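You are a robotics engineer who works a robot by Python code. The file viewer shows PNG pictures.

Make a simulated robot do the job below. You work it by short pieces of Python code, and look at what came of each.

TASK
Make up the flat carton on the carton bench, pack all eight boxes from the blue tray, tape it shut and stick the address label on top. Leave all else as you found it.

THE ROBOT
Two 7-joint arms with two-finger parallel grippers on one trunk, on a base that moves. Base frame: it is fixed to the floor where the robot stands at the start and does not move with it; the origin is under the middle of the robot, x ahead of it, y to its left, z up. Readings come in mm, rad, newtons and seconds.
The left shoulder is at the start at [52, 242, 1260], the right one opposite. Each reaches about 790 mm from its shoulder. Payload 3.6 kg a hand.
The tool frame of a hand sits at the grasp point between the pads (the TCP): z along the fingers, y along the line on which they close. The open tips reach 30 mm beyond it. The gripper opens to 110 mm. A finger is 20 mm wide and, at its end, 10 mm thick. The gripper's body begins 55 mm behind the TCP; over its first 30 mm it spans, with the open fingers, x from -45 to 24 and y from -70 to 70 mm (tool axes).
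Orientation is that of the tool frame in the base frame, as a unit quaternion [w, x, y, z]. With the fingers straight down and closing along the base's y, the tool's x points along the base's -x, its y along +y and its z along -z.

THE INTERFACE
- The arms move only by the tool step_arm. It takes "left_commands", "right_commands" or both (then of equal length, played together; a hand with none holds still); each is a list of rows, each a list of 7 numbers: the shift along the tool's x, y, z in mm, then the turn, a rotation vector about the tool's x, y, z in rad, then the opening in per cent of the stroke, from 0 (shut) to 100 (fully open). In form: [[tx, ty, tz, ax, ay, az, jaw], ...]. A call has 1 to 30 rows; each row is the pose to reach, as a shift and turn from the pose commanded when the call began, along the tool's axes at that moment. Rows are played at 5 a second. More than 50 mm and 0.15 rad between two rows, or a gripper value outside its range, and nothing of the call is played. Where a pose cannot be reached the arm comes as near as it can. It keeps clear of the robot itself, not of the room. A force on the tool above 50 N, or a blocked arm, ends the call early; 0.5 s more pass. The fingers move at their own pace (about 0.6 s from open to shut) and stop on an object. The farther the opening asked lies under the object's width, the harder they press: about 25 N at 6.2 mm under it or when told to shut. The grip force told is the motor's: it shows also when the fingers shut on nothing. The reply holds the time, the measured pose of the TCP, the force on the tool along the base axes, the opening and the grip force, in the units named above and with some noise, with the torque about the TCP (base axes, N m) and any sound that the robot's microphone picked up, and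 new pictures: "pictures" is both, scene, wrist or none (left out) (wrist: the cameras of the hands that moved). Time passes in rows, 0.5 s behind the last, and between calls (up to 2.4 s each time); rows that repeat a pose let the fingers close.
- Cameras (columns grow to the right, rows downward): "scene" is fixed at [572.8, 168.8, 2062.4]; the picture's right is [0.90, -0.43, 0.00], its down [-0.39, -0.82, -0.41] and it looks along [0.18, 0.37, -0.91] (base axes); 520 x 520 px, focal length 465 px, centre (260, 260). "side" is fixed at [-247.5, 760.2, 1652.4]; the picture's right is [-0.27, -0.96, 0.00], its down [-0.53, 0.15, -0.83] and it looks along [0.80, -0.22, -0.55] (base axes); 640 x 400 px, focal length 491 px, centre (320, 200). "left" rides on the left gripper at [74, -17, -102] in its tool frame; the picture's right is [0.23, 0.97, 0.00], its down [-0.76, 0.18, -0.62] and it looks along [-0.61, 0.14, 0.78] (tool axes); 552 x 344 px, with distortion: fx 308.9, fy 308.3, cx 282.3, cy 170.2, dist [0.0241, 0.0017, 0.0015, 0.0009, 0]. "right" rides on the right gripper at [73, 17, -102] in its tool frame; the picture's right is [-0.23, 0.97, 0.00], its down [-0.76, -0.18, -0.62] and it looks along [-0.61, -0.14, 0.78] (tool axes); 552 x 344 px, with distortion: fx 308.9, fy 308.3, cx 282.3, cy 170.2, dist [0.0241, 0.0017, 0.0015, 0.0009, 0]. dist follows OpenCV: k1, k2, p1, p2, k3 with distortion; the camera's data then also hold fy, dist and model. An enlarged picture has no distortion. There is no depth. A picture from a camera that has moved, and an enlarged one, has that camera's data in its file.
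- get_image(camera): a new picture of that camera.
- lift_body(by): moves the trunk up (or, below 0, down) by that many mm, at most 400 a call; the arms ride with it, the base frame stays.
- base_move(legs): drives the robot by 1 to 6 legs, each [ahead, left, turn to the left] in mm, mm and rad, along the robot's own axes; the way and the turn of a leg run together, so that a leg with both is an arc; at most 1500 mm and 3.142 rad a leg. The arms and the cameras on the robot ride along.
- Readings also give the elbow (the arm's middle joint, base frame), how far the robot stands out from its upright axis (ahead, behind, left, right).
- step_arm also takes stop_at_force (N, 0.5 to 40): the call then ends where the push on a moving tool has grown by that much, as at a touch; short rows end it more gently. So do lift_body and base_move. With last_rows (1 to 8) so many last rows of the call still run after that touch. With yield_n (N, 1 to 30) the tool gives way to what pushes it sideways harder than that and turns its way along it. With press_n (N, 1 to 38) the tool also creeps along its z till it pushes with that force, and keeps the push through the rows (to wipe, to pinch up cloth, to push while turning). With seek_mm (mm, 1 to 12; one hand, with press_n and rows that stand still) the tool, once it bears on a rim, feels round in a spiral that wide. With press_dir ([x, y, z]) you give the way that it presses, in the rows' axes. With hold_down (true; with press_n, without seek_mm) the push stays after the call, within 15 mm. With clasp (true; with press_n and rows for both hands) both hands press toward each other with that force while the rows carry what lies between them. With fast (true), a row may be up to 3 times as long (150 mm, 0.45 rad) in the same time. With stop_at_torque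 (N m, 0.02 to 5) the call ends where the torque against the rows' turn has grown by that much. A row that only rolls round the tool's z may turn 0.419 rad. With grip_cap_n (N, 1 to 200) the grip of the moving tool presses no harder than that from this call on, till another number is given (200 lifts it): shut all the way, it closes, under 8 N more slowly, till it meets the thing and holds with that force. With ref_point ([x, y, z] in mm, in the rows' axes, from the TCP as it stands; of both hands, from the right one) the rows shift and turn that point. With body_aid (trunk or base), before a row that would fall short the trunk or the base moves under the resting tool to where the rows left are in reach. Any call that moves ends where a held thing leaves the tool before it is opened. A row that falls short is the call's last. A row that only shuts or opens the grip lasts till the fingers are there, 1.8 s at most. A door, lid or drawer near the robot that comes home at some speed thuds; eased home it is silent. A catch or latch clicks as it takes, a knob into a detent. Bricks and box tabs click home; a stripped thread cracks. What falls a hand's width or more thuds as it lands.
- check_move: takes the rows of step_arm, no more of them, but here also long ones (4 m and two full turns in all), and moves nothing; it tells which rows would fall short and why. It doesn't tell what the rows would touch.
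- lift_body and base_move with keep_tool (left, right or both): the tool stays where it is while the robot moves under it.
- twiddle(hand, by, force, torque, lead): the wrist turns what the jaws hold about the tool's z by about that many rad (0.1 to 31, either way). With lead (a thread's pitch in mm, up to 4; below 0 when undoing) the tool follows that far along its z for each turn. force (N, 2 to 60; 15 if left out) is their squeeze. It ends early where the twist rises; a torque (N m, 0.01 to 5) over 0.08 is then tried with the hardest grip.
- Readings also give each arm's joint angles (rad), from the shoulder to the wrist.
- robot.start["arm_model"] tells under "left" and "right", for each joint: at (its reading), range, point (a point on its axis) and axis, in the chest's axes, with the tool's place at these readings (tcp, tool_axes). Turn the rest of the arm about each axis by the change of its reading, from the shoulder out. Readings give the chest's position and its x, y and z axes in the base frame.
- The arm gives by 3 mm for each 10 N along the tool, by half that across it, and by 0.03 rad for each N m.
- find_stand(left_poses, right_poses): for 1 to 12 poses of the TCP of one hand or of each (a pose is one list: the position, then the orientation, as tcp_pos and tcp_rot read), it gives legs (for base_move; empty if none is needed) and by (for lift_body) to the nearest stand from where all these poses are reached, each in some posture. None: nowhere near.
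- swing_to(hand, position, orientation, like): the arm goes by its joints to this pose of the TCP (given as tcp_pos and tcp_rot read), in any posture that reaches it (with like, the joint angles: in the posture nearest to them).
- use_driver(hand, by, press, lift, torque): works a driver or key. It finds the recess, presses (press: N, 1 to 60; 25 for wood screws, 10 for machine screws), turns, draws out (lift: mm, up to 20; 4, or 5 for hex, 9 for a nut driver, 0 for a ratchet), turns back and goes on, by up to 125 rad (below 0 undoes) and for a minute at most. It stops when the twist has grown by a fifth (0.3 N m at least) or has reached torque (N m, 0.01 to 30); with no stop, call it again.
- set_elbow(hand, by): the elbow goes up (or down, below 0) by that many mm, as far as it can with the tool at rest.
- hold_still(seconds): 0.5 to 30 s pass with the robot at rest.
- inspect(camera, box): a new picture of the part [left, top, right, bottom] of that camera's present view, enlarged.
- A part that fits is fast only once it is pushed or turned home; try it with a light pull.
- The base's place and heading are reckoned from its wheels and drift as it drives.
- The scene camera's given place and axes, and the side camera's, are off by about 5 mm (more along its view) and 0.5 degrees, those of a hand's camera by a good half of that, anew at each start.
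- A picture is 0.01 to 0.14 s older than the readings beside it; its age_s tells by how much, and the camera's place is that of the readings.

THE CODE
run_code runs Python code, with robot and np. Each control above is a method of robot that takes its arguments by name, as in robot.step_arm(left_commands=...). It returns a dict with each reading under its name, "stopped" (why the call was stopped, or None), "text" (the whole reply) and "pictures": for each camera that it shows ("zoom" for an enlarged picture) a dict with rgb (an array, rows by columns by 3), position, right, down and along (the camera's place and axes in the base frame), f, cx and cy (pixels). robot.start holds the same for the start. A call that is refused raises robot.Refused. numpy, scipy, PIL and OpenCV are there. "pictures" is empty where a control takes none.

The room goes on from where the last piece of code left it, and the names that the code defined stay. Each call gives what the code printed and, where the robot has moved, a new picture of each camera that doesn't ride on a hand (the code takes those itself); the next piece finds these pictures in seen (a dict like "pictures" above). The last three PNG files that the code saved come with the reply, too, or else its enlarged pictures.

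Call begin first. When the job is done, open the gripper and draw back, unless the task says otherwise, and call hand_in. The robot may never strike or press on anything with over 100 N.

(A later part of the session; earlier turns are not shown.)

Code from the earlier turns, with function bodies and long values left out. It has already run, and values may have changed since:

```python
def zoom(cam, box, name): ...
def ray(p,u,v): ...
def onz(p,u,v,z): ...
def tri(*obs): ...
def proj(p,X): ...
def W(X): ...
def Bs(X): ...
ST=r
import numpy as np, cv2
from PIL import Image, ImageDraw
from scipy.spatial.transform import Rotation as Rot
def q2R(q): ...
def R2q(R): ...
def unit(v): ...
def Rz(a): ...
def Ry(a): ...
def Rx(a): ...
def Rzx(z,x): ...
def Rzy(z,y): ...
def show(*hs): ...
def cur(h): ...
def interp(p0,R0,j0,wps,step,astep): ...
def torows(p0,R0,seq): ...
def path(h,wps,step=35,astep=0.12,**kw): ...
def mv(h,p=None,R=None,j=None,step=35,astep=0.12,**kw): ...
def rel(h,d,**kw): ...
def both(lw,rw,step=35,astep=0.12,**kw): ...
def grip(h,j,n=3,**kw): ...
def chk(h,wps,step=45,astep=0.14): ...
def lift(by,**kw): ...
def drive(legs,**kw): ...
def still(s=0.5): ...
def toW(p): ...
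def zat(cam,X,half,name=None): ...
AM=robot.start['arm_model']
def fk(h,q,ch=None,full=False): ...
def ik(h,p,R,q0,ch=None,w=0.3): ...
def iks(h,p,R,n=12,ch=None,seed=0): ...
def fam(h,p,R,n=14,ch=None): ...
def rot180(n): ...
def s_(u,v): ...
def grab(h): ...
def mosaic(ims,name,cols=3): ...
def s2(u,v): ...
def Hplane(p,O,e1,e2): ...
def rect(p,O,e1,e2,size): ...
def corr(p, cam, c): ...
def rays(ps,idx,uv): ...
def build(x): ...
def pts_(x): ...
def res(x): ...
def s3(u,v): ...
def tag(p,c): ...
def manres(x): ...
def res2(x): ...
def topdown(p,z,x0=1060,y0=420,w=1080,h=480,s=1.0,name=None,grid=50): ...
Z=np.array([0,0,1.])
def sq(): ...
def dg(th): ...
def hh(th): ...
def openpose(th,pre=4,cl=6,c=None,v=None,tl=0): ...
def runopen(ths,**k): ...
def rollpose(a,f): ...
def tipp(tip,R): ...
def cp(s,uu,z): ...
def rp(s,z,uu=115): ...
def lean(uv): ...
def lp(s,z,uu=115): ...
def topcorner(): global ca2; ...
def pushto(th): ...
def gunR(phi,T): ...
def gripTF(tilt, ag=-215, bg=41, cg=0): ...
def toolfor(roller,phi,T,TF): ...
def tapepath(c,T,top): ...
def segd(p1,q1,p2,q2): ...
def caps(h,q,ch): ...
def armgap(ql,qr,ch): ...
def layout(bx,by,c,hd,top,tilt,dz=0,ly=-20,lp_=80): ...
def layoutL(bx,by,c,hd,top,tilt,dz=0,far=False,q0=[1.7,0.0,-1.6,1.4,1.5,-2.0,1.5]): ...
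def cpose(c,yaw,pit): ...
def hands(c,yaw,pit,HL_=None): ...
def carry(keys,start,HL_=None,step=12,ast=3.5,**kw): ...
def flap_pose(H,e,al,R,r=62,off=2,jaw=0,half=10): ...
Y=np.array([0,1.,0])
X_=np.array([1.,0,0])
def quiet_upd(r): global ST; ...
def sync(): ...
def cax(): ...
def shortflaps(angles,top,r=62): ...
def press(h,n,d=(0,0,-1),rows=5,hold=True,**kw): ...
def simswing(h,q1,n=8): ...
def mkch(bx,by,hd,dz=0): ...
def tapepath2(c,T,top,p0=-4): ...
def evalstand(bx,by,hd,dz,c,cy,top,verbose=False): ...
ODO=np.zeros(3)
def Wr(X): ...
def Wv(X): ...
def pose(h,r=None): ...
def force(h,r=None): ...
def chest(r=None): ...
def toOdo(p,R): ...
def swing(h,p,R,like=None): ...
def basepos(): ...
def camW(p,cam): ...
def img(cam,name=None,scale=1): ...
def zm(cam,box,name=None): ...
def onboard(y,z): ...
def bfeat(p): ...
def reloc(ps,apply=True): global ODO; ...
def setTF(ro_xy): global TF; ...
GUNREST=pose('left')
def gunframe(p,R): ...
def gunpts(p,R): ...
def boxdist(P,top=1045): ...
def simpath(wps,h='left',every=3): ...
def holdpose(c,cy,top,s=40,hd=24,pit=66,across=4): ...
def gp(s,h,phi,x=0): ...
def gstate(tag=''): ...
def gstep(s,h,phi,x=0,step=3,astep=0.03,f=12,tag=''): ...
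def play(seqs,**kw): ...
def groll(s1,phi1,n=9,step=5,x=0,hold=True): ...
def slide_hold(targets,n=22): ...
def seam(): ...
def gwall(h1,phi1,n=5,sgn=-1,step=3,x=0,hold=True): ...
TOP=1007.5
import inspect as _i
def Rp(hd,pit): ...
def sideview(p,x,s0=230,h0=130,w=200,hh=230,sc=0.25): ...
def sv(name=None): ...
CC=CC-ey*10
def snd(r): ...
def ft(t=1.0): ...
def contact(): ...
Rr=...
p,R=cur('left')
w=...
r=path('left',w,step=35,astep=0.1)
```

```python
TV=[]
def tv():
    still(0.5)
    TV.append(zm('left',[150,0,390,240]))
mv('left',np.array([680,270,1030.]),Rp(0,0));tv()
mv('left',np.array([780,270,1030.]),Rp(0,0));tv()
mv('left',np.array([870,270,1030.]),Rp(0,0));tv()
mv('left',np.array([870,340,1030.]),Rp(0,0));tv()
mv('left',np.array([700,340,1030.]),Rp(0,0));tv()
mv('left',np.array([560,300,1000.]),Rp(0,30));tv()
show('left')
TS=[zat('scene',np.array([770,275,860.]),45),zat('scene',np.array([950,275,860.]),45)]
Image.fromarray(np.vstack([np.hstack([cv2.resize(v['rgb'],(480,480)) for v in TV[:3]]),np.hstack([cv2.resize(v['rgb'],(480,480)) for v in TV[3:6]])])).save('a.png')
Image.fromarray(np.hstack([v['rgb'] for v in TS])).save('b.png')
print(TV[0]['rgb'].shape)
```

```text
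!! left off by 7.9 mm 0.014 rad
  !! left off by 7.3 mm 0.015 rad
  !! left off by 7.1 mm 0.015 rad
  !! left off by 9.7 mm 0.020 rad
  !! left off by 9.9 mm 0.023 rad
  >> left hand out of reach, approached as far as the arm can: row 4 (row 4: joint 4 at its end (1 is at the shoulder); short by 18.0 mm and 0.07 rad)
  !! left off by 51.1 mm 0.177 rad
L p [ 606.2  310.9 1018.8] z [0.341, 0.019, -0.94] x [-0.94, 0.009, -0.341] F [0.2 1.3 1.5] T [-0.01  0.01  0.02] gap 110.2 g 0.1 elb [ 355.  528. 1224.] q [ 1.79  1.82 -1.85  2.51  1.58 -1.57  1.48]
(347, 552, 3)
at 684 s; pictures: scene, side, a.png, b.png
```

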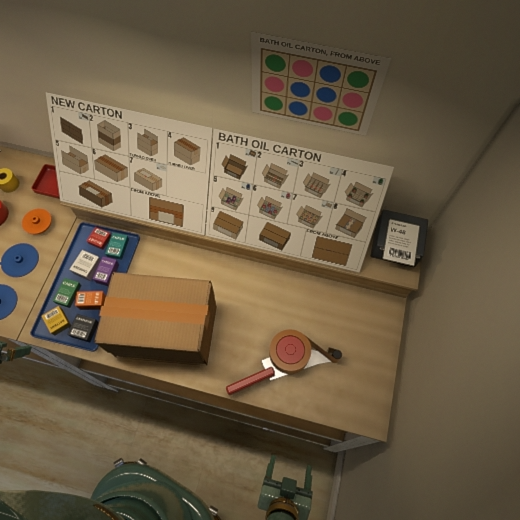

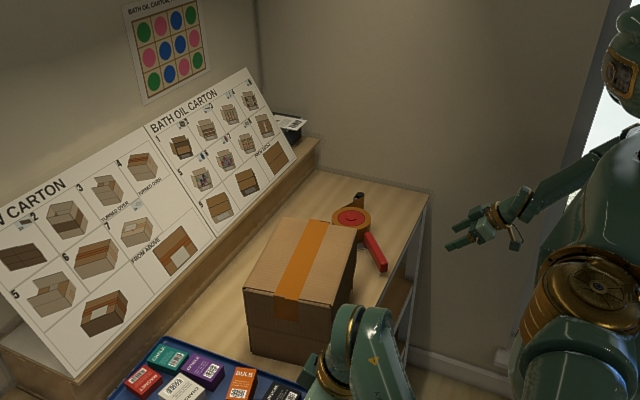

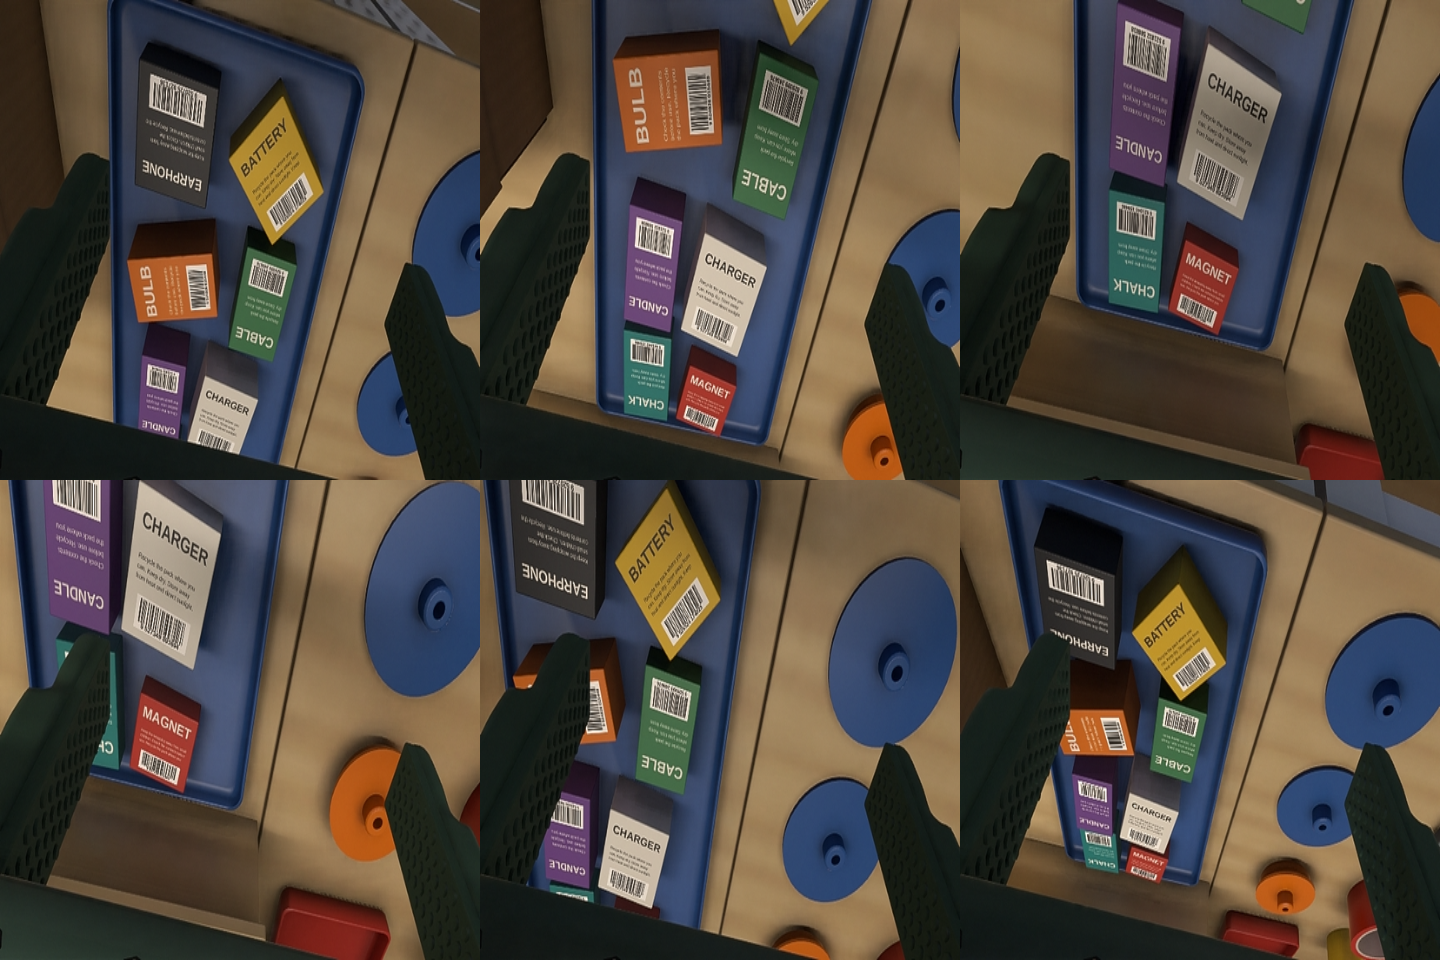

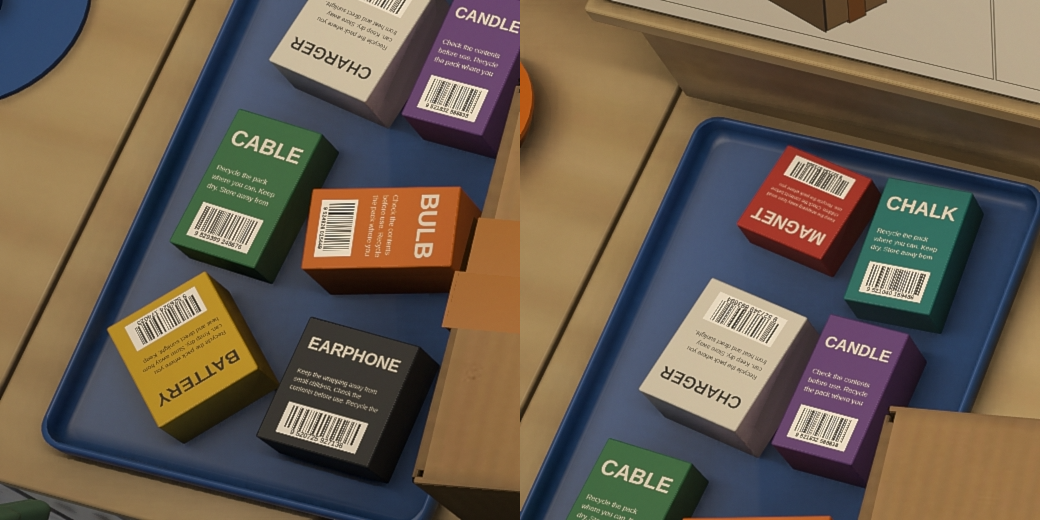

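```python
BX={'CABLE':(0,[(239,109),(322,135),(258,267),(171,240)]),'BULB':(0,[(311,188),(460,186),(453,268),(302,267)]),
'BATTERY':(0,[(205,271),(254,357),(156,413),(107,327)]),'EARPHONE':(0,[(310,317),(419,346),(368,461),(259,428)]),
'MAGNET':(1,[(266,146),(343,176),(295,254),(217,223)]),'CHALK':(1,[(366,179),(449,191),(411,312),(326,298)]),
'CHARGER':(1,[(191,278),(287,315),(217,432),(119,392)]),'CANDLE':(1,[(309,315),(390,333),(335,459),(253,441)])}
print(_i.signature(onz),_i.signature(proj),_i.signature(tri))
def samp(v,P):
    d=P-v['position'];zc=d@v['along'];u=v['cx']+v['f']*(d@v['right'])/zc;w=v['cy']+v['f']*(d@v['down'])/zc
    g=cv2.cvtColor(v['rgb'],cv2.COLOR_RGB2GRAY).astype(np.float32)
    ok=(u.min()>0)&(w.min()>0)&(u.max()<g.shape[1]-1)&(w.max()<g.shape[0]-1)
    return cv2.GaussianBlur(cv2.remap(g,(u-0.5).astype(np.float32),(w-0.5).astype(np.float32),cv2.INTER_LINEAR),(0,0),1.5),ok
def ncc(a,b):
    a=a-a.mean();b=b-b.mean();return (a*b).sum()/np.sqrt((a*a).sum()*(b*b).sum()+1e-9)
def quad(v,c,z):
    out=[]
    for u,w in c:
        d=v['along']+v['right']*(u-v['cx'])/v['f']+v['down']*(w-v['cy'])/v['f'];out.append(v['position']+d*(z-v['position'][2])/d[2])
    return np.array(out)
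g=np.linspace(0.05,0.95,70);U,V=np.meshgrid(g,g)
for n,(k,c) in BX.items():
    zs=np.arange(840,905,0.5);sc={}
    for z in zs:
        Q=quad(TS[k],c,z);P=(Q[0]*(1-U[...,None])+Q[1]*U[...,None])*(1-V[...,None])+(Q[3]*(1-U[...,None])+Q[2]*U[...,None])*V[...,None]
        S=[samp(v,P) for v in [TS[k]]+TV]
        for i in range(7):
            for j in range(i+1,7):
                if S[i][1] and S[j][1]: sc.setdefault((i,j),{})[z]=ncc(S[i][0],S[j][0])
    print(n,[(ij,max(s,key=s.get),round(max(s.values()),2)) for ij,s in sc.items() if max(s.values())>0.75])
```

```text
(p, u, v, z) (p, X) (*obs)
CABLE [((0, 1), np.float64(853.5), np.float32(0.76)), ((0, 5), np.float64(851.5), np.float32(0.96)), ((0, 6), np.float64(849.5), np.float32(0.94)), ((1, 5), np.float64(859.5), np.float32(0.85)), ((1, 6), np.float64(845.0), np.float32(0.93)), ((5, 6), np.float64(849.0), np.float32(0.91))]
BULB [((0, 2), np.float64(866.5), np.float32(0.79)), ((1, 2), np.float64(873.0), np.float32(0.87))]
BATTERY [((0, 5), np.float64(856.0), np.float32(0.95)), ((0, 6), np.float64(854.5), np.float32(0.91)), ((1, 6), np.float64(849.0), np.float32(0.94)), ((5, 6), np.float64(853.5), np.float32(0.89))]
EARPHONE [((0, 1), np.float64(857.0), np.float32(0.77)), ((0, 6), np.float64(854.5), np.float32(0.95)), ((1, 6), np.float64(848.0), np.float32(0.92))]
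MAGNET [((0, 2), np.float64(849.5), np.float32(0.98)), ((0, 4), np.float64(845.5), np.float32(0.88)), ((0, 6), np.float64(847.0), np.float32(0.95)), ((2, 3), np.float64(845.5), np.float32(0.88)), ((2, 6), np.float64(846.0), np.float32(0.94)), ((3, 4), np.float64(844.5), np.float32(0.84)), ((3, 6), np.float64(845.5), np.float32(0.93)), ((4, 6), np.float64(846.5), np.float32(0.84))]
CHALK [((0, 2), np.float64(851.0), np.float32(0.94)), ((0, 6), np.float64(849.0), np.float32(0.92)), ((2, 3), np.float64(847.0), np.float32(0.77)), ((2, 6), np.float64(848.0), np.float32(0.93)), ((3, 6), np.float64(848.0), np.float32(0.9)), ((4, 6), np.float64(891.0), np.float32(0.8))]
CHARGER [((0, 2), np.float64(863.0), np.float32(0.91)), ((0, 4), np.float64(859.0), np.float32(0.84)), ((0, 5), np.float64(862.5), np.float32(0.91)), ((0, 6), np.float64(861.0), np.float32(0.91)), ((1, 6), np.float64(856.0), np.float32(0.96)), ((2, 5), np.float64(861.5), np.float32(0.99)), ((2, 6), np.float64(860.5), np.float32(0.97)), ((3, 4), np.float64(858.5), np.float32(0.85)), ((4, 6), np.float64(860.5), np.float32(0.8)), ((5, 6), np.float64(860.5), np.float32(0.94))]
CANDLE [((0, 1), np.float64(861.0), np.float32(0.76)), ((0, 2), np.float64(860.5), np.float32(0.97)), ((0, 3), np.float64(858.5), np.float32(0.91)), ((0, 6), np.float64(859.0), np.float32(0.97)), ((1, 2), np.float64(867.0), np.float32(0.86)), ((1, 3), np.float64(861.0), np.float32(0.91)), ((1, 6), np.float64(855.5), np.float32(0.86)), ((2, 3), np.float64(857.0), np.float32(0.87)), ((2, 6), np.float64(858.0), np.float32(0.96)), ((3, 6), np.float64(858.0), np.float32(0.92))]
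at 684 s; pictures: none, as the robot has not moved
```

```python
HZ=dict(CABLE=850.5,BULB=865,BATTERY=855,EARPHONE=855,MAGNET=847,CHALK=849,CHARGER=861,CANDLE=859)
BOX={}
for n,(k,c) in BX.items():
    Q=quad(TS[k],c,HZ[n]);a=((Q[1]-Q[0])+(Q[2]-Q[3]))/2;b=((Q[3]-Q[0])+(Q[2]-Q[1]))/2
    if np.linalg.norm(a)<np.linalg.norm(b): a,b=b,a
    yaw=np.degrees(np.arctan2(a[1],a[0]));yb=np.degrees(np.arctan2(b[1],b[0]))+90
    yaw=(yaw+90)%180-90;yb=(yb-yaw+90)%180-90+yaw;yaw=(yaw*np.linalg.norm(a)+yb*np.linalg.norm(b))/(np.linalg.norm(a)+np.linalg.norm(b))
    BOX[n]=dict(c=Q.mean(0),L=np.linalg.norm(a),W=np.linalg.norm(b),yaw=yaw,top=HZ[n])
    print(n,Q.mean(0).round(1),'L %.1f W %.1f yaw %.1f H~%.0f'%(BOX[n]['L'],BOX[n]['W'],yaw,HZ[n]-823))
print('area',sum(b['L']*b['W'] for b in BOX.values()))
cz=zat('scene',np.r_[CC[:2],1000],70)
topdown(cz,1006,x0=900,y0=170,w=340,h=260,s=0.33,name='a.png',grid=20);
```

```text
CABLE [806.9 303.2 850.5] L 70.1 W 45.0 yaw -2.1 H~28
BULB [800.9 226.6 865. ] L 70.4 W 40.2 yaw -73.8 H~42
BATTERY [727.  298.7 855. ] L 51.5 W 48.8 yaw 49.8 H~32
EARPHONE [725.5 218.5 855. ] L 56.0 W 54.6 yaw -0.8 H~32
MAGNET [989.5 288.  847. ] L 47.8 W 45.2 yaw -7.6 H~24
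CHALK [979.  224.7 849. ] L 68.2 W 43.6 yaw 5.5 H~26
CHARGER [895.6 283.5 861. ] L 66.6 W 54.4 yaw -7.2 H~38
CANDLE [894.9 222.  859. ] L 69.1 W 42.0 yaw 0.6 H~36
area 23213.05850684027
at 684 s; pictures: a.png
```

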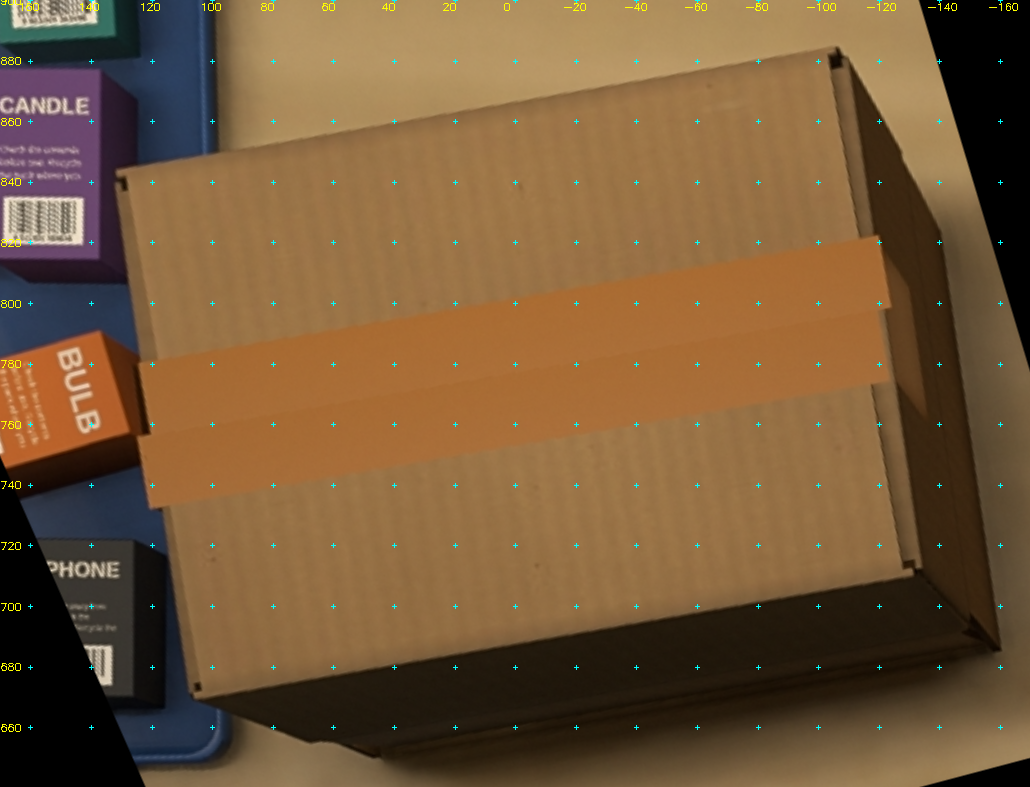

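```python
CC=np.array([776.9,-1.1,0]);CY=9.6;ex,ey=cax()
def clasp_pose(h,c,yaw,roll,tilt,half=123.):
    # c: point on axis (carton middle); roll: deg about +ey applied to camera dir (0 = camera toward robot, 90 = camera up); tilt: wrist up
    e=Rz(yaw)@Y;f=Rz(yaw)@X_;sg=1 if h=='left' else -1
    zt=-sg*e;xt=Rot.from_rotvec(e*np.radians(roll)).apply(-f)
    R=np.c_[xt,np.cross(zt,xt),zt]
    R=Rot.from_rotvec(f*sg*np.radians(tilt)).as_matrix()@R
    t=np.radians(tilt)
    tip=np.array(c,float)+sg*e*(half+10*abs(np.sin(t)))-Z*10*(np.cos(t)-1)*0
    return tip-R[:,2]*30,R
print(clasp_pose('left',[777,0,942],9.6,90,20))
def track(h,poses,q0,ch):
    q=q0.copy();out=[]
    for p,R in poses:
        q,e=ik(h,p,R,q,ch);out.append((q.copy(),e,fk(h,q,ch,True)[2][3]))
    return out
for bx,by,hd in [(230,0,0),(230,-30,9.6)]:
  ch=mkch(bx,by,hd,-20)
  for h in ('left','right'):
    p,R=clasp_pose(h,[777,0,942],9.6,90,5)
    S=iks(h,p,R,n=14,ch=ch)
    print(bx,by,hd,h)
    for s_ in S[:8]:
        q=s_[0] if isinstance(s_,tuple) else s_
        print('   ',np.round(q,2),fk(h,np.array(q),ch,True)[2][3].round(0))
```

```text
(array([751.22, 152.45, 952.26]), array([[ 0.06, -0.99,  0.16],
       [-0.34, -0.17, -0.93],
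       [ 0.94,  0.  , -0.34]]))
230 0 0 left
    [ 0.72  0.66 -0.85  1.21  2.83 -1.22  1.71] [ 452.  414. 1040.]
    [ 0.67  0.62 -0.75  1.21 -1.09  1.26 -2.07] [ 447.  407. 1030.]
    [ 0.78  0.7  -0.99  1.21 -0.83  1.17 -2.16] [ 459.  423. 1054.]
    [ 0.69  0.63 -0.79  1.21  2.78 -1.25  1.75] [ 449.  410. 1034.]
    [ 0.52  0.06  0.24  1.21  2.13 -2.04  2.32] [439. 268. 969.]
    [ 0.81  0.71 -1.06  1.21 -0.77  1.16 -2.18] [ 462.  426. 1060.]
    [ 0.81  0.71 -1.06  1.21 -0.77  1.16 -2.18] [ 462.  426. 1059.]
    [ 1.57 -0.15  2.54  1.21 -0.09 -2.47  1.44] [ 591.  211. 1187.]
230 0 0 right
230 -30 9.6 left
    [ 0.88  0.42 -0.89  0.9   2.83 -1.47  1.78] [ 444.  358. 1045.]
    [ 0.87  0.41 -0.88  0.9  -1.17  1.48 -2.21] [ 443.  357. 1044.]
    [ 0.98  0.47 -1.17  0.9  -0.86  1.39 -2.28] [ 452.  372. 1066.]
    [ 0.87  0.41 -0.88  0.9   2.82 -1.48  1.79] [ 443.  357. 1044.]
    [ 0.72 -0.    0.17  0.9   2.09 -2.1   2.23] [ 446.  256. 1004.]
    [ 1.04  0.49 -1.33  0.9  -0.7   1.36 -2.33] [ 458.  377. 1079.]
    [ 0.96  0.46 -1.13  0.9  -0.91  1.4  -2.27] [ 451.  370. 1063.]
    [ 1.5  -0.18  2.54  0.9  -0.23 -2.32  1.5 ] [ 546.  228. 1165.]
230 -30 9.6 right
    [ 0.85  0.42 -0.41  0.65  2.73 -2.04  2.02] [ 558. -338. 1048.]
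    [ 0.94  0.53 -0.88  0.65 -1.26  1.87 -2.49] [ 566. -358. 1068.]
    [ 1.03  0.57 -1.21  0.65 -0.95  1.81 -2.54] [ 574. -366. 1085.]
    [ 0.87  0.46 -0.55  0.65  2.83 -1.98  1.97] [ 560. -345. 1053.]
    [ 0.87  0.13  0.54  0.65  2.17 -2.6   2.41] [ 563. -275. 1038.]
    [ 1.06  0.58 -1.3   0.65 -0.87  1.8  -2.56] [ 576. -367. 1090.]
    [ 1.01  0.56 -1.12  0.65 -1.03  1.82 -2.53] [ 572. -364. 1081.]
    [ 1.41  0.11  2.54  0.65 -0.18 -2.54  1.73] [ 620. -261. 1140.]
at 684 s; pictures: none, as the robot has not moved
```

```python
def flipposes(h,r0,r1,c0=(777,-1,942),c1=(777,-10,886),yaw=9.6,zc=1010):
    c0=np.array(c0,float);c1=np.array(c1,float);cm=np.r_[c0[:2],zc]
    P=[clasp_pose(h,c0+Z*60,yaw,r0,5,170),clasp_pose(h,c0,yaw,r0,5,150),clasp_pose(h,c0,yaw,r0,5),clasp_pose(h,cm,yaw,r0,0)]
    P+=[clasp_pose(h,cm,yaw,r,0) for r in np.linspace(r0,r1,9)[1:]]
    P+=[clasp_pose(h,np.r_[c1[:2],950],yaw,r1,0),clasp_pose(h,np.r_[c1[:2],920],yaw,r1,18),clasp_pose(h,c1,yaw,r1,36),clasp_pose(h,c1+Z*20,yaw,r1,36,160)]
    return P
rng=np.array(AM['left']['range'])
for bx,by,hd,dz in [(260,-20,0,-20),(280,-40,9.6,-20),(280,-40,9.6,-100)]:
  ch=mkch(bx,by,hd,dz)
  for h in ('left','right'):
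    for q0 in ([0.8,0.6,-1.0,1.1,-0.9,1.3,1.0],[0.6,0.4,-0.4,1.1,2.6,-1.6,-1.2]):
        q=np.array(q0);q,e=ik(h,*clasp_pose(h,[777,0,1010],9.6,-90,0),q,ch)
        P=flipposes(h,0,-180)
        a=track(h,P[7::-1],q,ch)[::-1];b=track(h,P[8:],q,ch);T_=a+b
        Qs=np.array([t[0] for t in T_]);E=np.array([t[2] for t in T_])
        print((bx,by,hd,dz),h,'err %.0f'%max(t[1] for t in T_),'margin',np.minimum(Qs-rng[:,0],rng[:,1]-Qs).min(0).round(2),'q7',Qs[[0,-1],6].round(1),'elb y',E[:,1].min().round(),E[:,1].max().round(),'z',E[:,2].min().round())
```

```text
(260, -20, 0, -20) left err 0 margin [1.69 1.06 1.33 0.95 1.27 1.58 0.5 ] q7 [2.5 0. ] elb y 398.0 474.0 z 1018.0
(260, -20, 0, -20) left err 0 margin [1.55 0.65 1.84 0.95 0.03 1.04 0.48] q7 [ 0.3 -2.2] elb y 298.0 449.0 z 960.0
(260, -20, 0, -20) right err 1 margin [1.77 0.67 1.12 0.16 1.33 0.68 0.7 ] q7 [ 2.2 -0.6] elb y -403.0 -316.0 z 1081.0
(260, -20, 0, -20) right err 1 margin [1.88 0.57 2.   0.16 0.03 0.52 0.36] q7 [ 0.6 -2.5] elb y -365.0 -309.0 z 1033.0
(280, -40, 9.6, -20) left err 0 margin [1.84 0.93 1.26 1.07 1.26 1.47 0.48] q7 [ 2.5 -0. ] elb y 373.0 449.0 z 1020.0
(280, -40, 9.6, -20) left err 0 margin [1.66 0.57 1.71 1.07 0.03 0.97 0.49] q7 [ 0.4 -2.2] elb y 281.0 422.0 z 971.0
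(280, -40, 9.6, -20) right err 0 margin [1.87 1.07 1.29 0.99 1.34 1.17 0.6 ] q7 [ 2.4 -0.3] elb y -469.0 -416.0 z 1044.0
(280, -40, 9.6, -20) right err 0 margin [1.69 0.7  2.06 0.99 0.03 0.67 0.6 ] q7 [ 0.6 -2.2] elb y -427.0 -335.0 z 987.0
(280, -40, 9.6, -100) left err 0 margin [1.81 1.02 1.26 0.92 1.24 1.57 0.27] q7 [2.7 0.1] elb y 398.0 468.0 z 959.0
(280, -40, 9.6, -100) left err 0 margin [1.69 0.61 1.68 0.92 0.03 0.92 0.72] q7 [ 0.5 -2. ] elb y 295.0 444.0 z 896.0
(280, -40, 9.6, -100) right err 0 margin [1.84 1.18 1.32 1.02 1.32 1.3  0.39] q7 [ 2.6 -0.2] elb y -491.0 -445.0 z 983.0
(280, -40, 9.6, -100) right err 0 margin [1.71 0.74 2.08 1.02 0.03 0.65 0.82] q7 [ 0.8 -2. ] elb y -442.0 -347.0 z 911.0
at 684 s; pictures: none, as the robot has not moved
```

```python
w=[(np.array([560,-330,960.]),Rp(0,50),0),(np.array([590,-300,1130.]),Rp(0,50),0)]
print(chk('right',w))
r=path('right',w,step=30,stop_at_force=10)
mv('left',np.array([680,280,1130.]),Rp(0,30),0)
show();print(basepos())
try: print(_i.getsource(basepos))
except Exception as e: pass
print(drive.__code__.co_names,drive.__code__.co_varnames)
```

```text
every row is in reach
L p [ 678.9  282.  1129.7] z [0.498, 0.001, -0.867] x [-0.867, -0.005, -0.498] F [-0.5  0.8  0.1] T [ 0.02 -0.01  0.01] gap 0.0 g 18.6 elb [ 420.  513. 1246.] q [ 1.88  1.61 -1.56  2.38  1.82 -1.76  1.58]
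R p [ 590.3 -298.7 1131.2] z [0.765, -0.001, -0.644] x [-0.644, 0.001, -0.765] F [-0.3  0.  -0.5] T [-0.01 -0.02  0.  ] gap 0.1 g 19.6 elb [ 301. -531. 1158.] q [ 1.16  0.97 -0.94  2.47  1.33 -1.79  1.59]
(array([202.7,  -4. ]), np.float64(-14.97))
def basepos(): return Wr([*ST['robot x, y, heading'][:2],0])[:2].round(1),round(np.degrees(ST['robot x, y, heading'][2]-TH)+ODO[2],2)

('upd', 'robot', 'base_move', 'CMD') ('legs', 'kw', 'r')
at 698 s; pictures: scene, side
```

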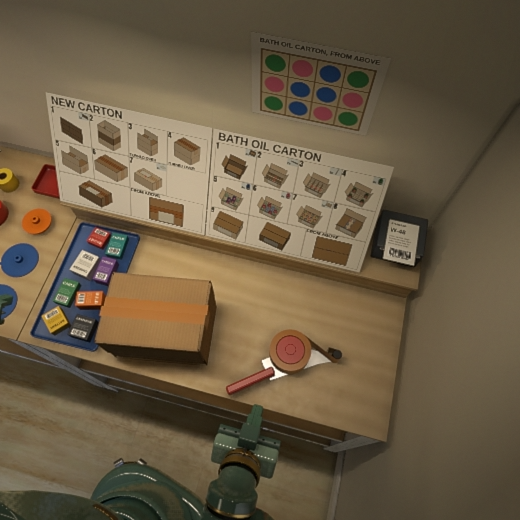

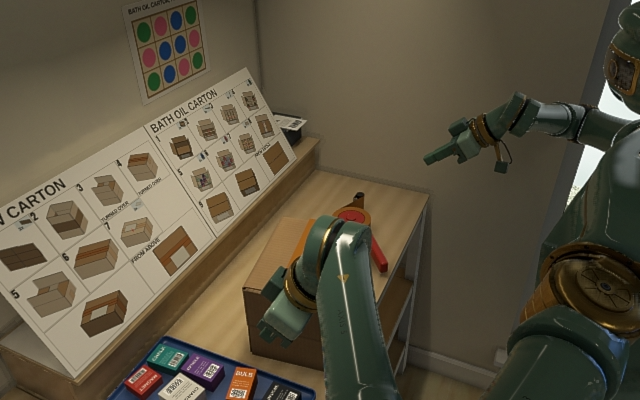

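```python
def goto(x,y,hd,turn_first=True):
    (bx,by),h0=basepos();dt=np.radians(hd-h0)
    if turn_first:
        d=Rz(-hd)@[x-bx,y-by,0];legs=[[0,0,dt],[d[0],d[1],0]]
    else:
        d=Rz(-h0)@[x-bx,y-by,0];legs=[[d[0],d[1],0],[0,0,dt]]
    legs=[[float(v) for v in l] for l in legs if np.hypot(l[0],l[1])>2 or abs(l[2])>0.004]
    r=drive(legs);print(basepos(),r['stopped']);return r
goto(280,-40,9.6);show()
print(ODO)
a=img('right','a.png',2)
```

```text
(array([278.5, -40. ]), np.float64(9.38)) None
L p [ 596.5  418.  1130.4] z [0.459, 0.205, -0.864] x [-0.785, -0.362, -0.503] F [-0.  -0.6 -0.5] T [ 0.02 -0.01 -0.04] gap 0.0 g 18.6 elb [ 263.  521. 1247.] q [ 1.88  1.61 -1.56  2.38  1.82 -1.75  1.58]
R p [ 755.7 -146.9 1131.6] z [0.696, 0.317, -0.644] x [-0.585, -0.268, -0.765] F [-0.1 -0.9  0.2] T [0.01 0.01 0.02] gap 0.1 g 19.3 elb [ 589. -480. 1160.] q [ 1.16  0.97 -0.94  2.47  1.33 -1.79  1.59]
[ 0.97 -1.7   0.21]
at 701 s; pictures: scene, side, a.png
```

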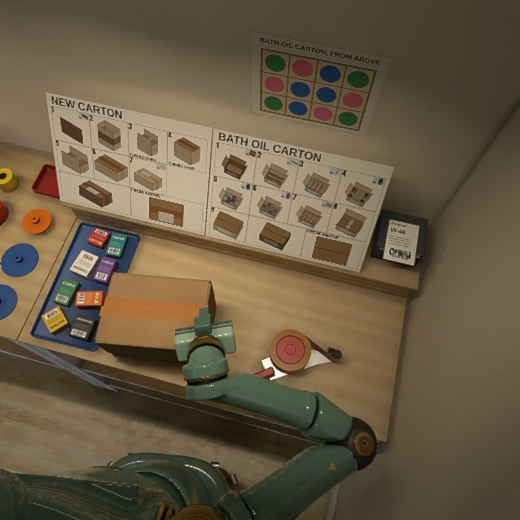

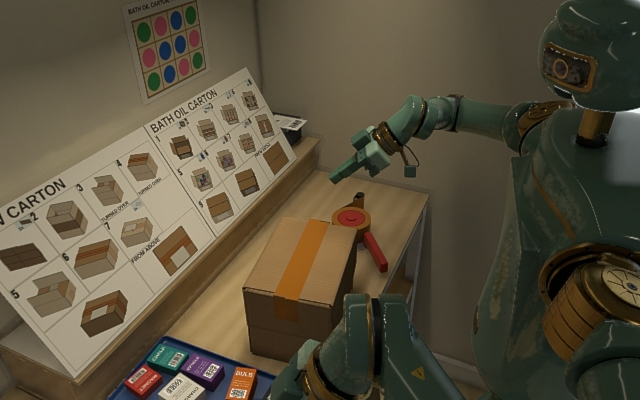

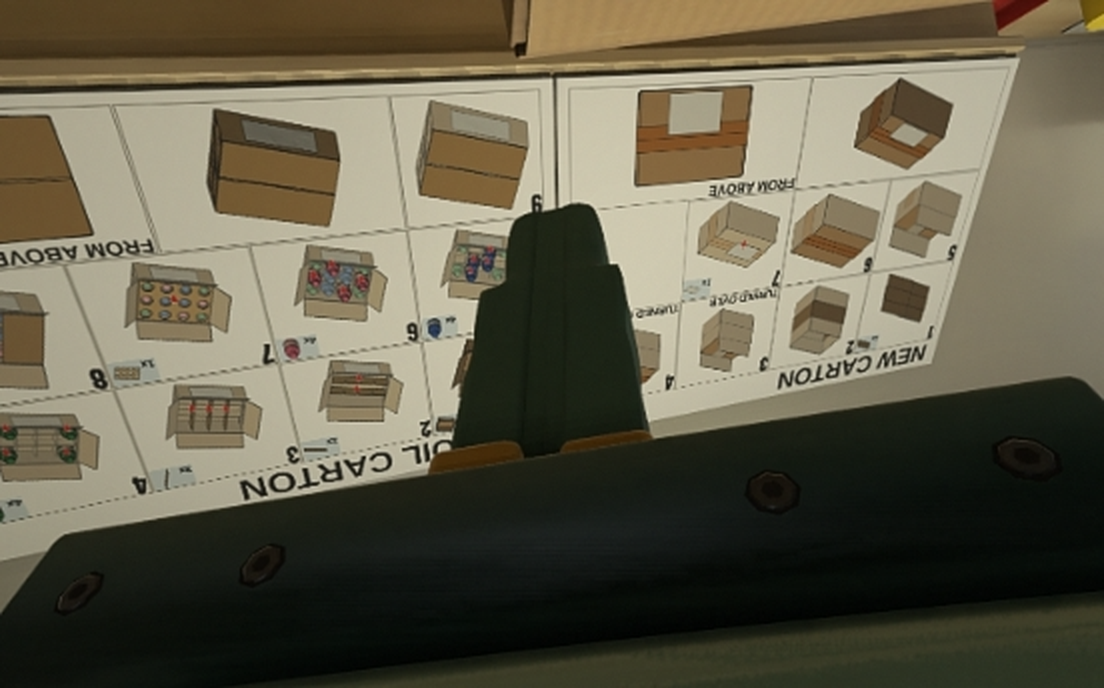

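```python
reloc([zm('right',[280,30,520,200]),zm('right',[20,40,270,250])])
ch=chest()
PRE={};QP={}
for h in ('left','right'):
    p,R=clasp_pose(h,[777,-1,1120],9.6,0,15,190)
    q,e=ik(h,p,R,np.array([0.9,0.6,-1.0,1.2,-0.9,1.3,2.4]),ch);PRE[h]=(p,R);QP[h]=q
    print(h,p.round(),q.round(2),e);simswing(h,q)
```

```text
reloc n 1537 shift at bench [-1.02  2.39  0.13] res 0.26
left [ 740.  217. 1128.] [ 1.32  1.01 -1.28  1.6  -0.82  1.2   2.97] 0.0013753170480344668
  tip [ 608.  426. 1104.] cam [ 489.  371. 1182.] elb [ 259.  520. 1245.] wr [ 507.  380. 1295.]
  tip [ 699.  422. 1143.] cam [ 568.  358. 1184.] elb [ 286.  522. 1248.] wr [ 539.  389. 1290.]
  tip [ 773.  404. 1196.] cam [ 635.  344. 1201.] elb [ 313.  522. 1247.] wr [ 571.  395. 1282.]
  tip [ 818.  364. 1244.] cam [ 674.  325. 1220.] elb [ 340.  519. 1242.] wr [ 602.  400. 1270.]
  tip [ 831.  307. 1266.] cam [ 685.  304. 1225.] elb [ 367.  514. 1233.] wr [ 633.  402. 1254.]
  tip [ 817.  249. 1249.] cam [ 678.  291. 1210.] elb [ 391.  507. 1220.] wr [ 661.  403. 1233.]
  tip [ 786.  206. 1195.] cam [ 663.  292. 1182.] elb [ 414.  497. 1203.] wr [ 687.  401. 1207.]
  tip [ 745.  189. 1120.] cam [ 651.  302. 1154.] elb [ 433.  485. 1183.] wr [ 709.  398. 1177.]
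right [ 814. -219. 1128.] [ 1.14  1.07 -0.99  1.43 -1.01  1.57  2.81] 0.00031697568350923217
  tip [ 775. -137. 1113.] cam [ 640. -199. 1141.] elb [ 593. -479. 1159.] wr [ 622. -207. 1254.]
  tip [ 835. -111. 1156.] cam [ 691. -159. 1152.] elb [ 590. -482. 1160.] wr [ 665. -216. 1248.]
  tip [ 880. -101. 1211.] cam [ 739. -142. 1176.] elb [ 587. -485. 1161.] wr [ 706. -233. 1239.]
  tip [ 897. -100. 1255.] cam [ 767. -148. 1195.] elb [ 585. -488. 1162.] wr [ 744. -255. 1229.]
  tip [ 889. -101. 1267.] cam [ 775. -171. 1196.] elb [ 582. -491. 1164.] wr [ 777. -284. 1217.]
  tip [ 866. -110. 1240.] cam [ 771. -212. 1179.] elb [ 579. -494. 1165.] wr [ 806. -319. 1204.]
  tip [ 839. -138. 1182.] cam [ 764. -267. 1160.] elb [ 576. -497. 1166.] wr [ 828. -358. 1190.]
  tip [ 809. -191. 1120.] cam [ 757. -329. 1154.] elb [ 573. -500. 1167.] wr [ 845. -400. 1177.]
at 701 s; pictures: 765_zoom.png, 766_zoom.png
```

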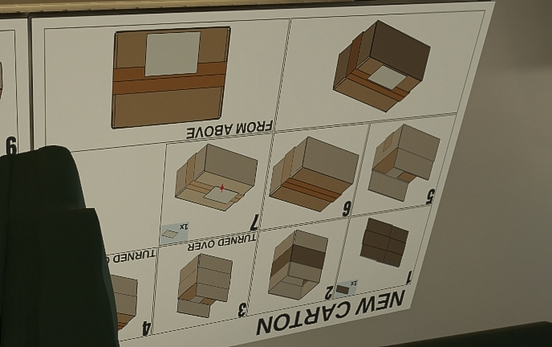

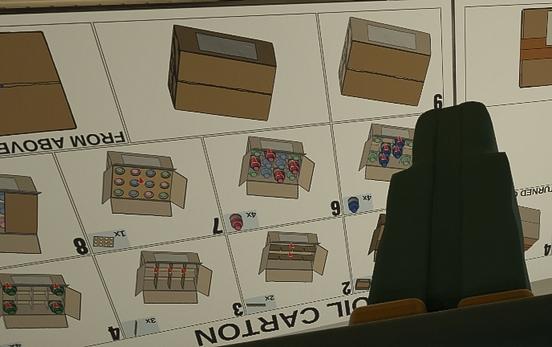

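```python
for h in ('left','right'):
    p,R=clasp_pose(h,[777,-1,1100],9.6,-20,10,190)
    q,e=ik(h,p,R,QP[h],ch);r=swing(h,p,R,like=q);show(h)
c0=np.array([777,-1,943.])
wl=[(*clasp_pose('left',c0+Z*50,9.6,0,5,165),0),(*clasp_pose('left',c0+Z*8,9.6,0,4,150),0)]
wr=[(*clasp_pose('right',c0+Z*50,9.6,0,5,165),0),(*clasp_pose('right',c0+Z*8,9.6,0,4,150),0)]
print(chk('left',wl),chk('right',wr))
```

```text
L p [ 740.4  218.1 1105. ] z [0.165, -0.972, -0.169] x [-0.937, -0.101, -0.335] F [-0.  -0.1 -0.6] T [-0.03 -0.01  0.02] gap 0.0 g 18.3 elb [ 429.  476. 1156.] q [ 1.17  0.98 -1.18  1.56 -0.78  1.22  2.52]
R p [ 814.4 -219.9 1105.1] z [-0.165, 0.97, -0.177] x [-0.917, -0.217, -0.334] F [-0.1  0.2 -0.1] T [ 0.01  0.03 -0.04] gap 0.1 g 19.9 elb [ 568. -495. 1148.] q [ 1.04  1.04 -0.94  1.38 -0.96  1.59  2.37]
every row is in reach every row is in reach
at 709 s; pictures: scene, side
```

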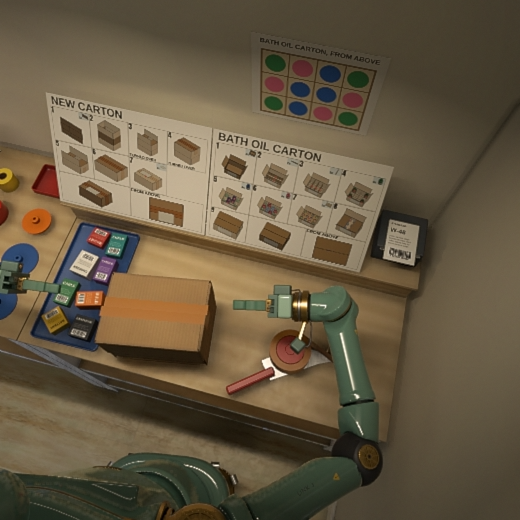

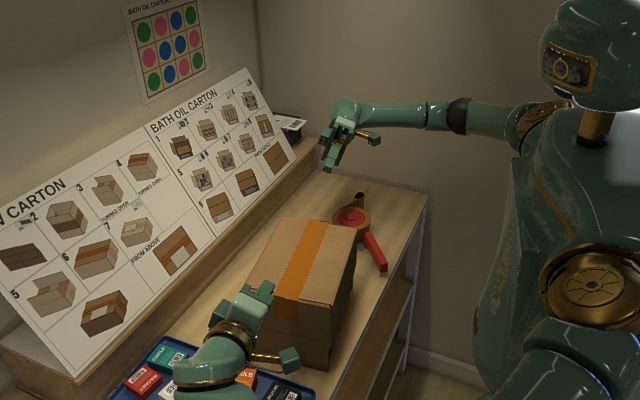

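```python
r=both(wl,wr,step=15,astep=0.06,stop_at_force=4);show()
pl=img('left');pr=img('right')
Image.fromarray(np.clip((np.hstack([pl['rgb'],pr['rgb']])/255.)**0.7*255,0,255).astype(np.uint8)).resize((1656,516)).save('a.png')
```

```text
L p [745.3 177.8 951.6] z [0.168, -0.982, -0.082] x [-0.986, -0.169, -0.004] F [-0.5 -0.5 -0.3] T [-0.01  0.03 -0.01] gap 0.0 g 18.5 elb [ 456.  429. 1081.] q [ 0.95  0.73 -1.26  1.24 -0.69  1.26  2.43]
R p [ 806.7 -177.8  952.5] z [-0.17, 0.983, -0.07] x [-0.985, -0.17, -0.004] F [-0.3  0.2 -0.6] T [ 0.01 -0.    0.  ] gap 0.1 g 19.7 elb [ 579. -441. 1078.] q [ 0.86  0.79 -1.06  1.06 -0.91  1.62  2.31]
at 716 s; pictures: scene, side, a.png
```

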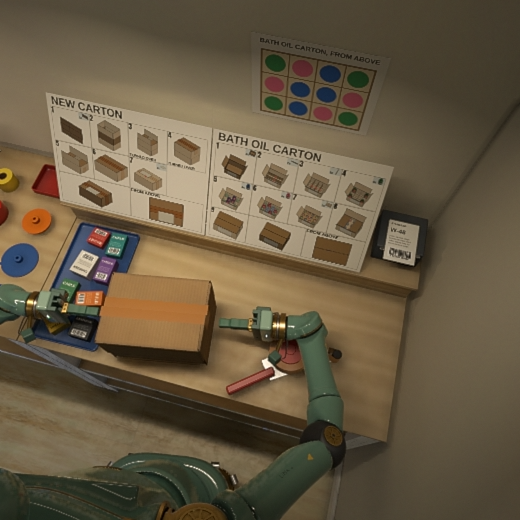

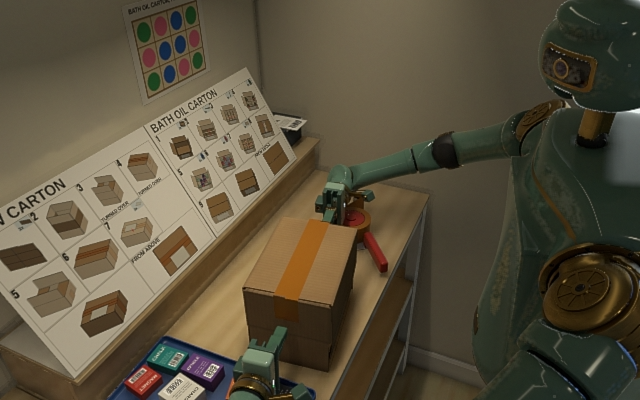

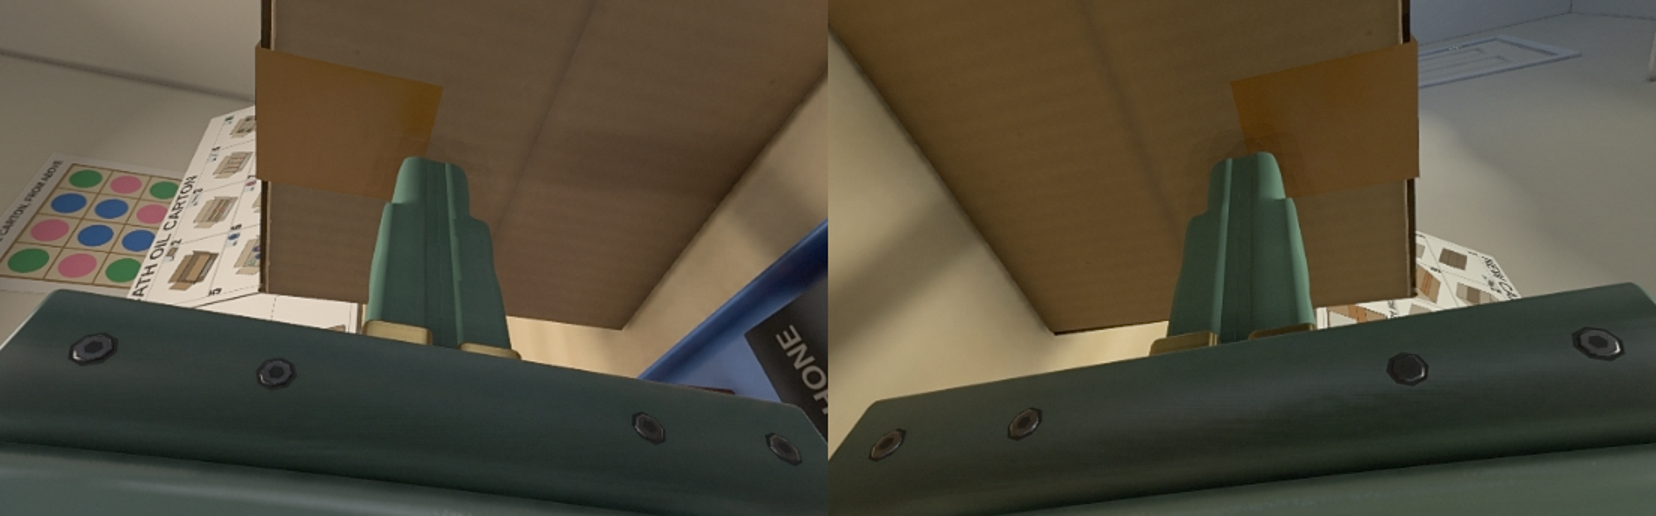

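```python
def wallview(p,sg,ztop,c=None,sc=0.33,hh=200):
    c=CC if c is None else c
    o=np.r_[c[:2],ztop+10]+ey*sg*123+ex*sg*100
    im,m,H=rect(p,o,-ex*sg*sc,-Z*sc,(int(200/sc),int(hh/sc)));im=np.clip((im/255.)**0.6*255,0,255).astype(np.uint8).copy()
    for x in range(-80,81,20):
        for h in range(0,-hh+10,-20): cv2.drawMarker(im,(int((100-x*sg)/sc),int((10-h)/sc)),(0,255,255),cv2.MARKER_CROSS,7,1)
        cv2.putText(im,str(x),(int((100-x*sg)/sc)-10,12),0,0.4,(255,255,0),1)
    for h in range(0,-hh+10,-20): cv2.putText(im,str(h),(0,int((10-h)/sc)+4),0,0.4,(255,255,0),1)
    return im
Image.fromarray(np.hstack([wallview(pl,1,TOP),wallview(pr,-1,TOP)])).save('a.png')
```

```text
at 716 s; pictures: a.png
```

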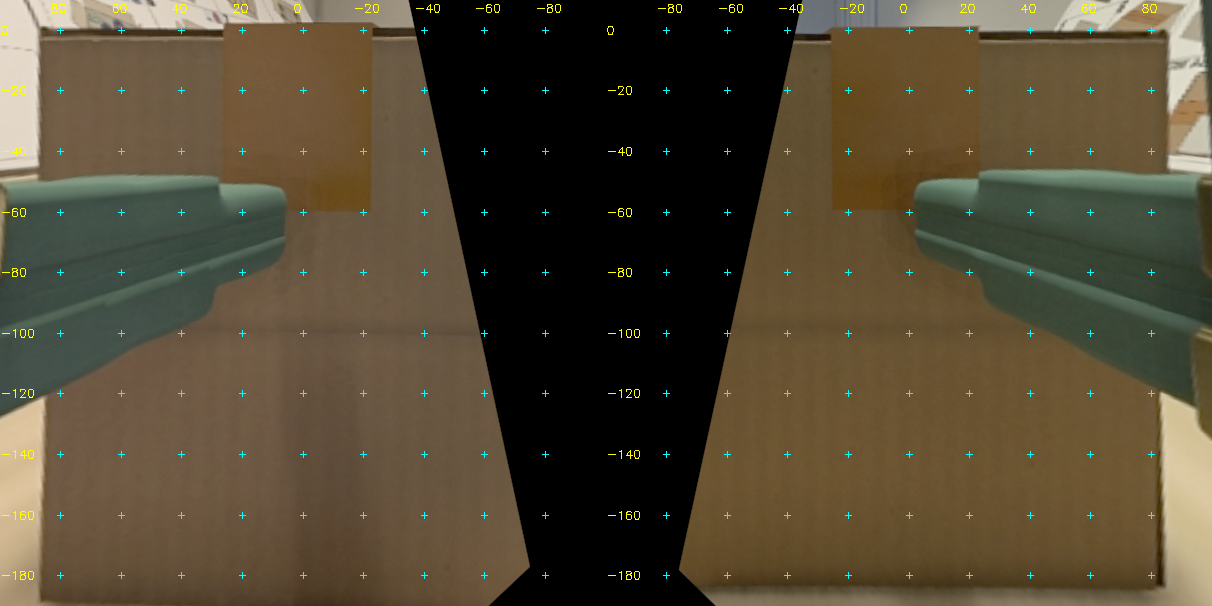

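```python
def cl(c,roll,tilt,half=123.,yaw=9.6): return [(*clasp_pose('left',c,yaw,roll,tilt,half),0)],[(*clasp_pose('right',c,yaw,roll,tilt,half),0)]
def cstate(tag=''):
    pl_,Rl_=pose('left');pr_,Rr_=pose('right');tl=pl_+Rl_[:,2]*30;tr=pr_+Rr_[:,2]*30
    print(tag,'mid',((tl+tr)/2).round(1),'span %.1f'%np.linalg.norm(tl-tr),'dz %.1f'%(tl[2]-tr[2]),'FL',(force('left')@Rz(CY)).round(1),'FR',(force('right')@Rz(CY)).round(1),'T',(Wv(ST['left_torque'])@ey).round(2),(Wv(ST['right_torque'])@ey).round(2))
c0=np.array([776.5,-1,943.])
r=both(*cl(c0,0,3,127),step=5,stop_at_force=4);still(0.6);cstate()
for hf in (124,122,120.5,119,117.5):
    r=both(*cl(c0,0,3,hf),step=1.5,stop_at_force=12);still(0.6);cstate(hf)
    if force('left')@ey>10: break
```

```text
mid [775.7  -0.2 943. ] span 255.3 dz -1.3 FL [-0.7 -0.3  0.9] FR [0.7 0.3 0.1] T 0.0 0.03
124 mid [775.5   1.1 942.9] span 248.5 dz 0.2 FL [-0.5  0.8  0.6] FR [ 0.3 -0.2  0.2] T 0.0 0.01
122 mid [775.8   0.1 942.3] span 245.7 dz -1.9 FL [0.1 3.9 0.6] FR [ 0.5 -3.4 -1. ] T 0.01 -0.0
120.5 mid [776.2  -0.5 942.5] span 246.9 dz -2.4 FL [-0.6  5.6  2. ] FR [-0.1 -5.7 -0.5] T 0.0 0.02
119 mid [776.5  -0.5 942.5] span 246.7 dz -2.4 FL [-1.1 10.   0.9] FR [ -0.6 -10.    0.2] T -0.04 0.02
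117.5 mid [776.6  -0.2 942.7] span 246.6 dz -2.4 FL [-1.1 13.9  2. ] FR [  0.8 -13.3  -0.9] T 0.05 0.03
at 724 s; pictures: scene, side
```

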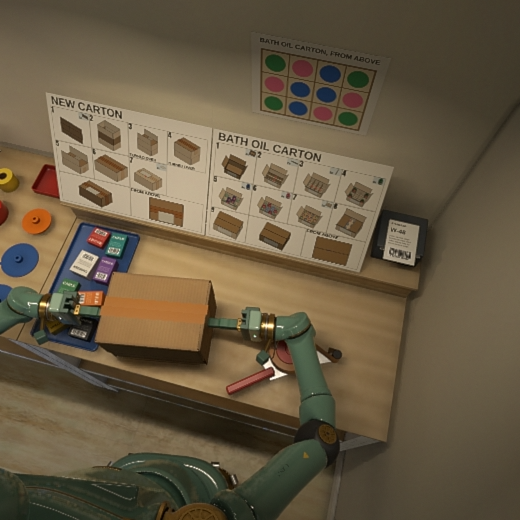

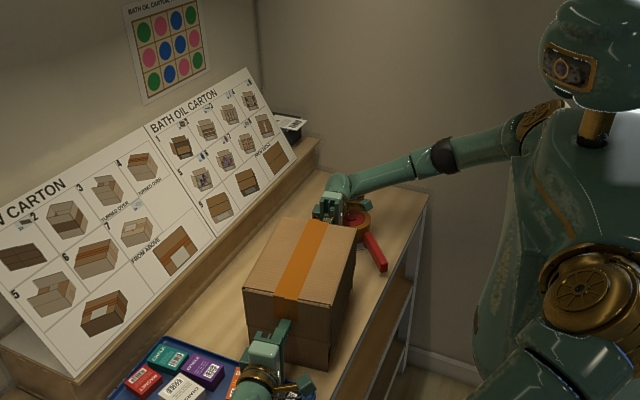

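```python
HF_=117.5
def cview(ztop,c): 
    pl=img('left');pr=img('right');return np.hstack([wallview(pl,1,ztop,c,sc=0.5,hh=210),wallview(pr,-1,ztop,c,sc=0.5,hh=210)])
r=both(*cl(c0+Z*12,0,3,HF_),step=4);still(0.6);cstate('lift');v1=cview(TOP+12,c0)
for t in (10,18,26,33):
    r=both(*cl(c0+Z*12,0,t,HF_),step=4,astep=0.04);still(0.5);cstate(t)
    f=force('left')@ey
    if f<7 or f>22: break
v2=cview(TOP+12,c0)
Image.fromarray(np.vstack([v1,v2])).save('a.png')
```

```text
lift mid [776.9  -1.4 954.6] span 248.3 dz -0.9 FL [-0.3 12.9 -0.6] FR [  1.6 -13.5  -0.8] T 0.02 0.02
10 mid [777.6  -0.2 955. ] span 248.2 dz -3.0 FL [-1.2 10.9 -1.6] FR [  0.3 -10.9  -0.1] T -0.02 0.0
18 mid [776.6  -0.5 954.6] span 250.3 dz -0.6 FL [-0.2 10.5 -0.5] FR [  0.1 -10.8   0.8] T -0.03 -0.03
26 mid [776.5  -0.1 954.8] span 253.7 dz -3.5 FL [-0.1 10.1 -0.6] FR [ -0.  -10.5  -1. ] T 0.03 0.01
33 mid [777.8   0.1 955. ] span 255.1 dz -1.2 FL [-0.7 10.8 -0.3] FR [ -0.3 -11.1   0. ] T -0.01 0.02
at 732 s; pictures: scene, side, a.png
```

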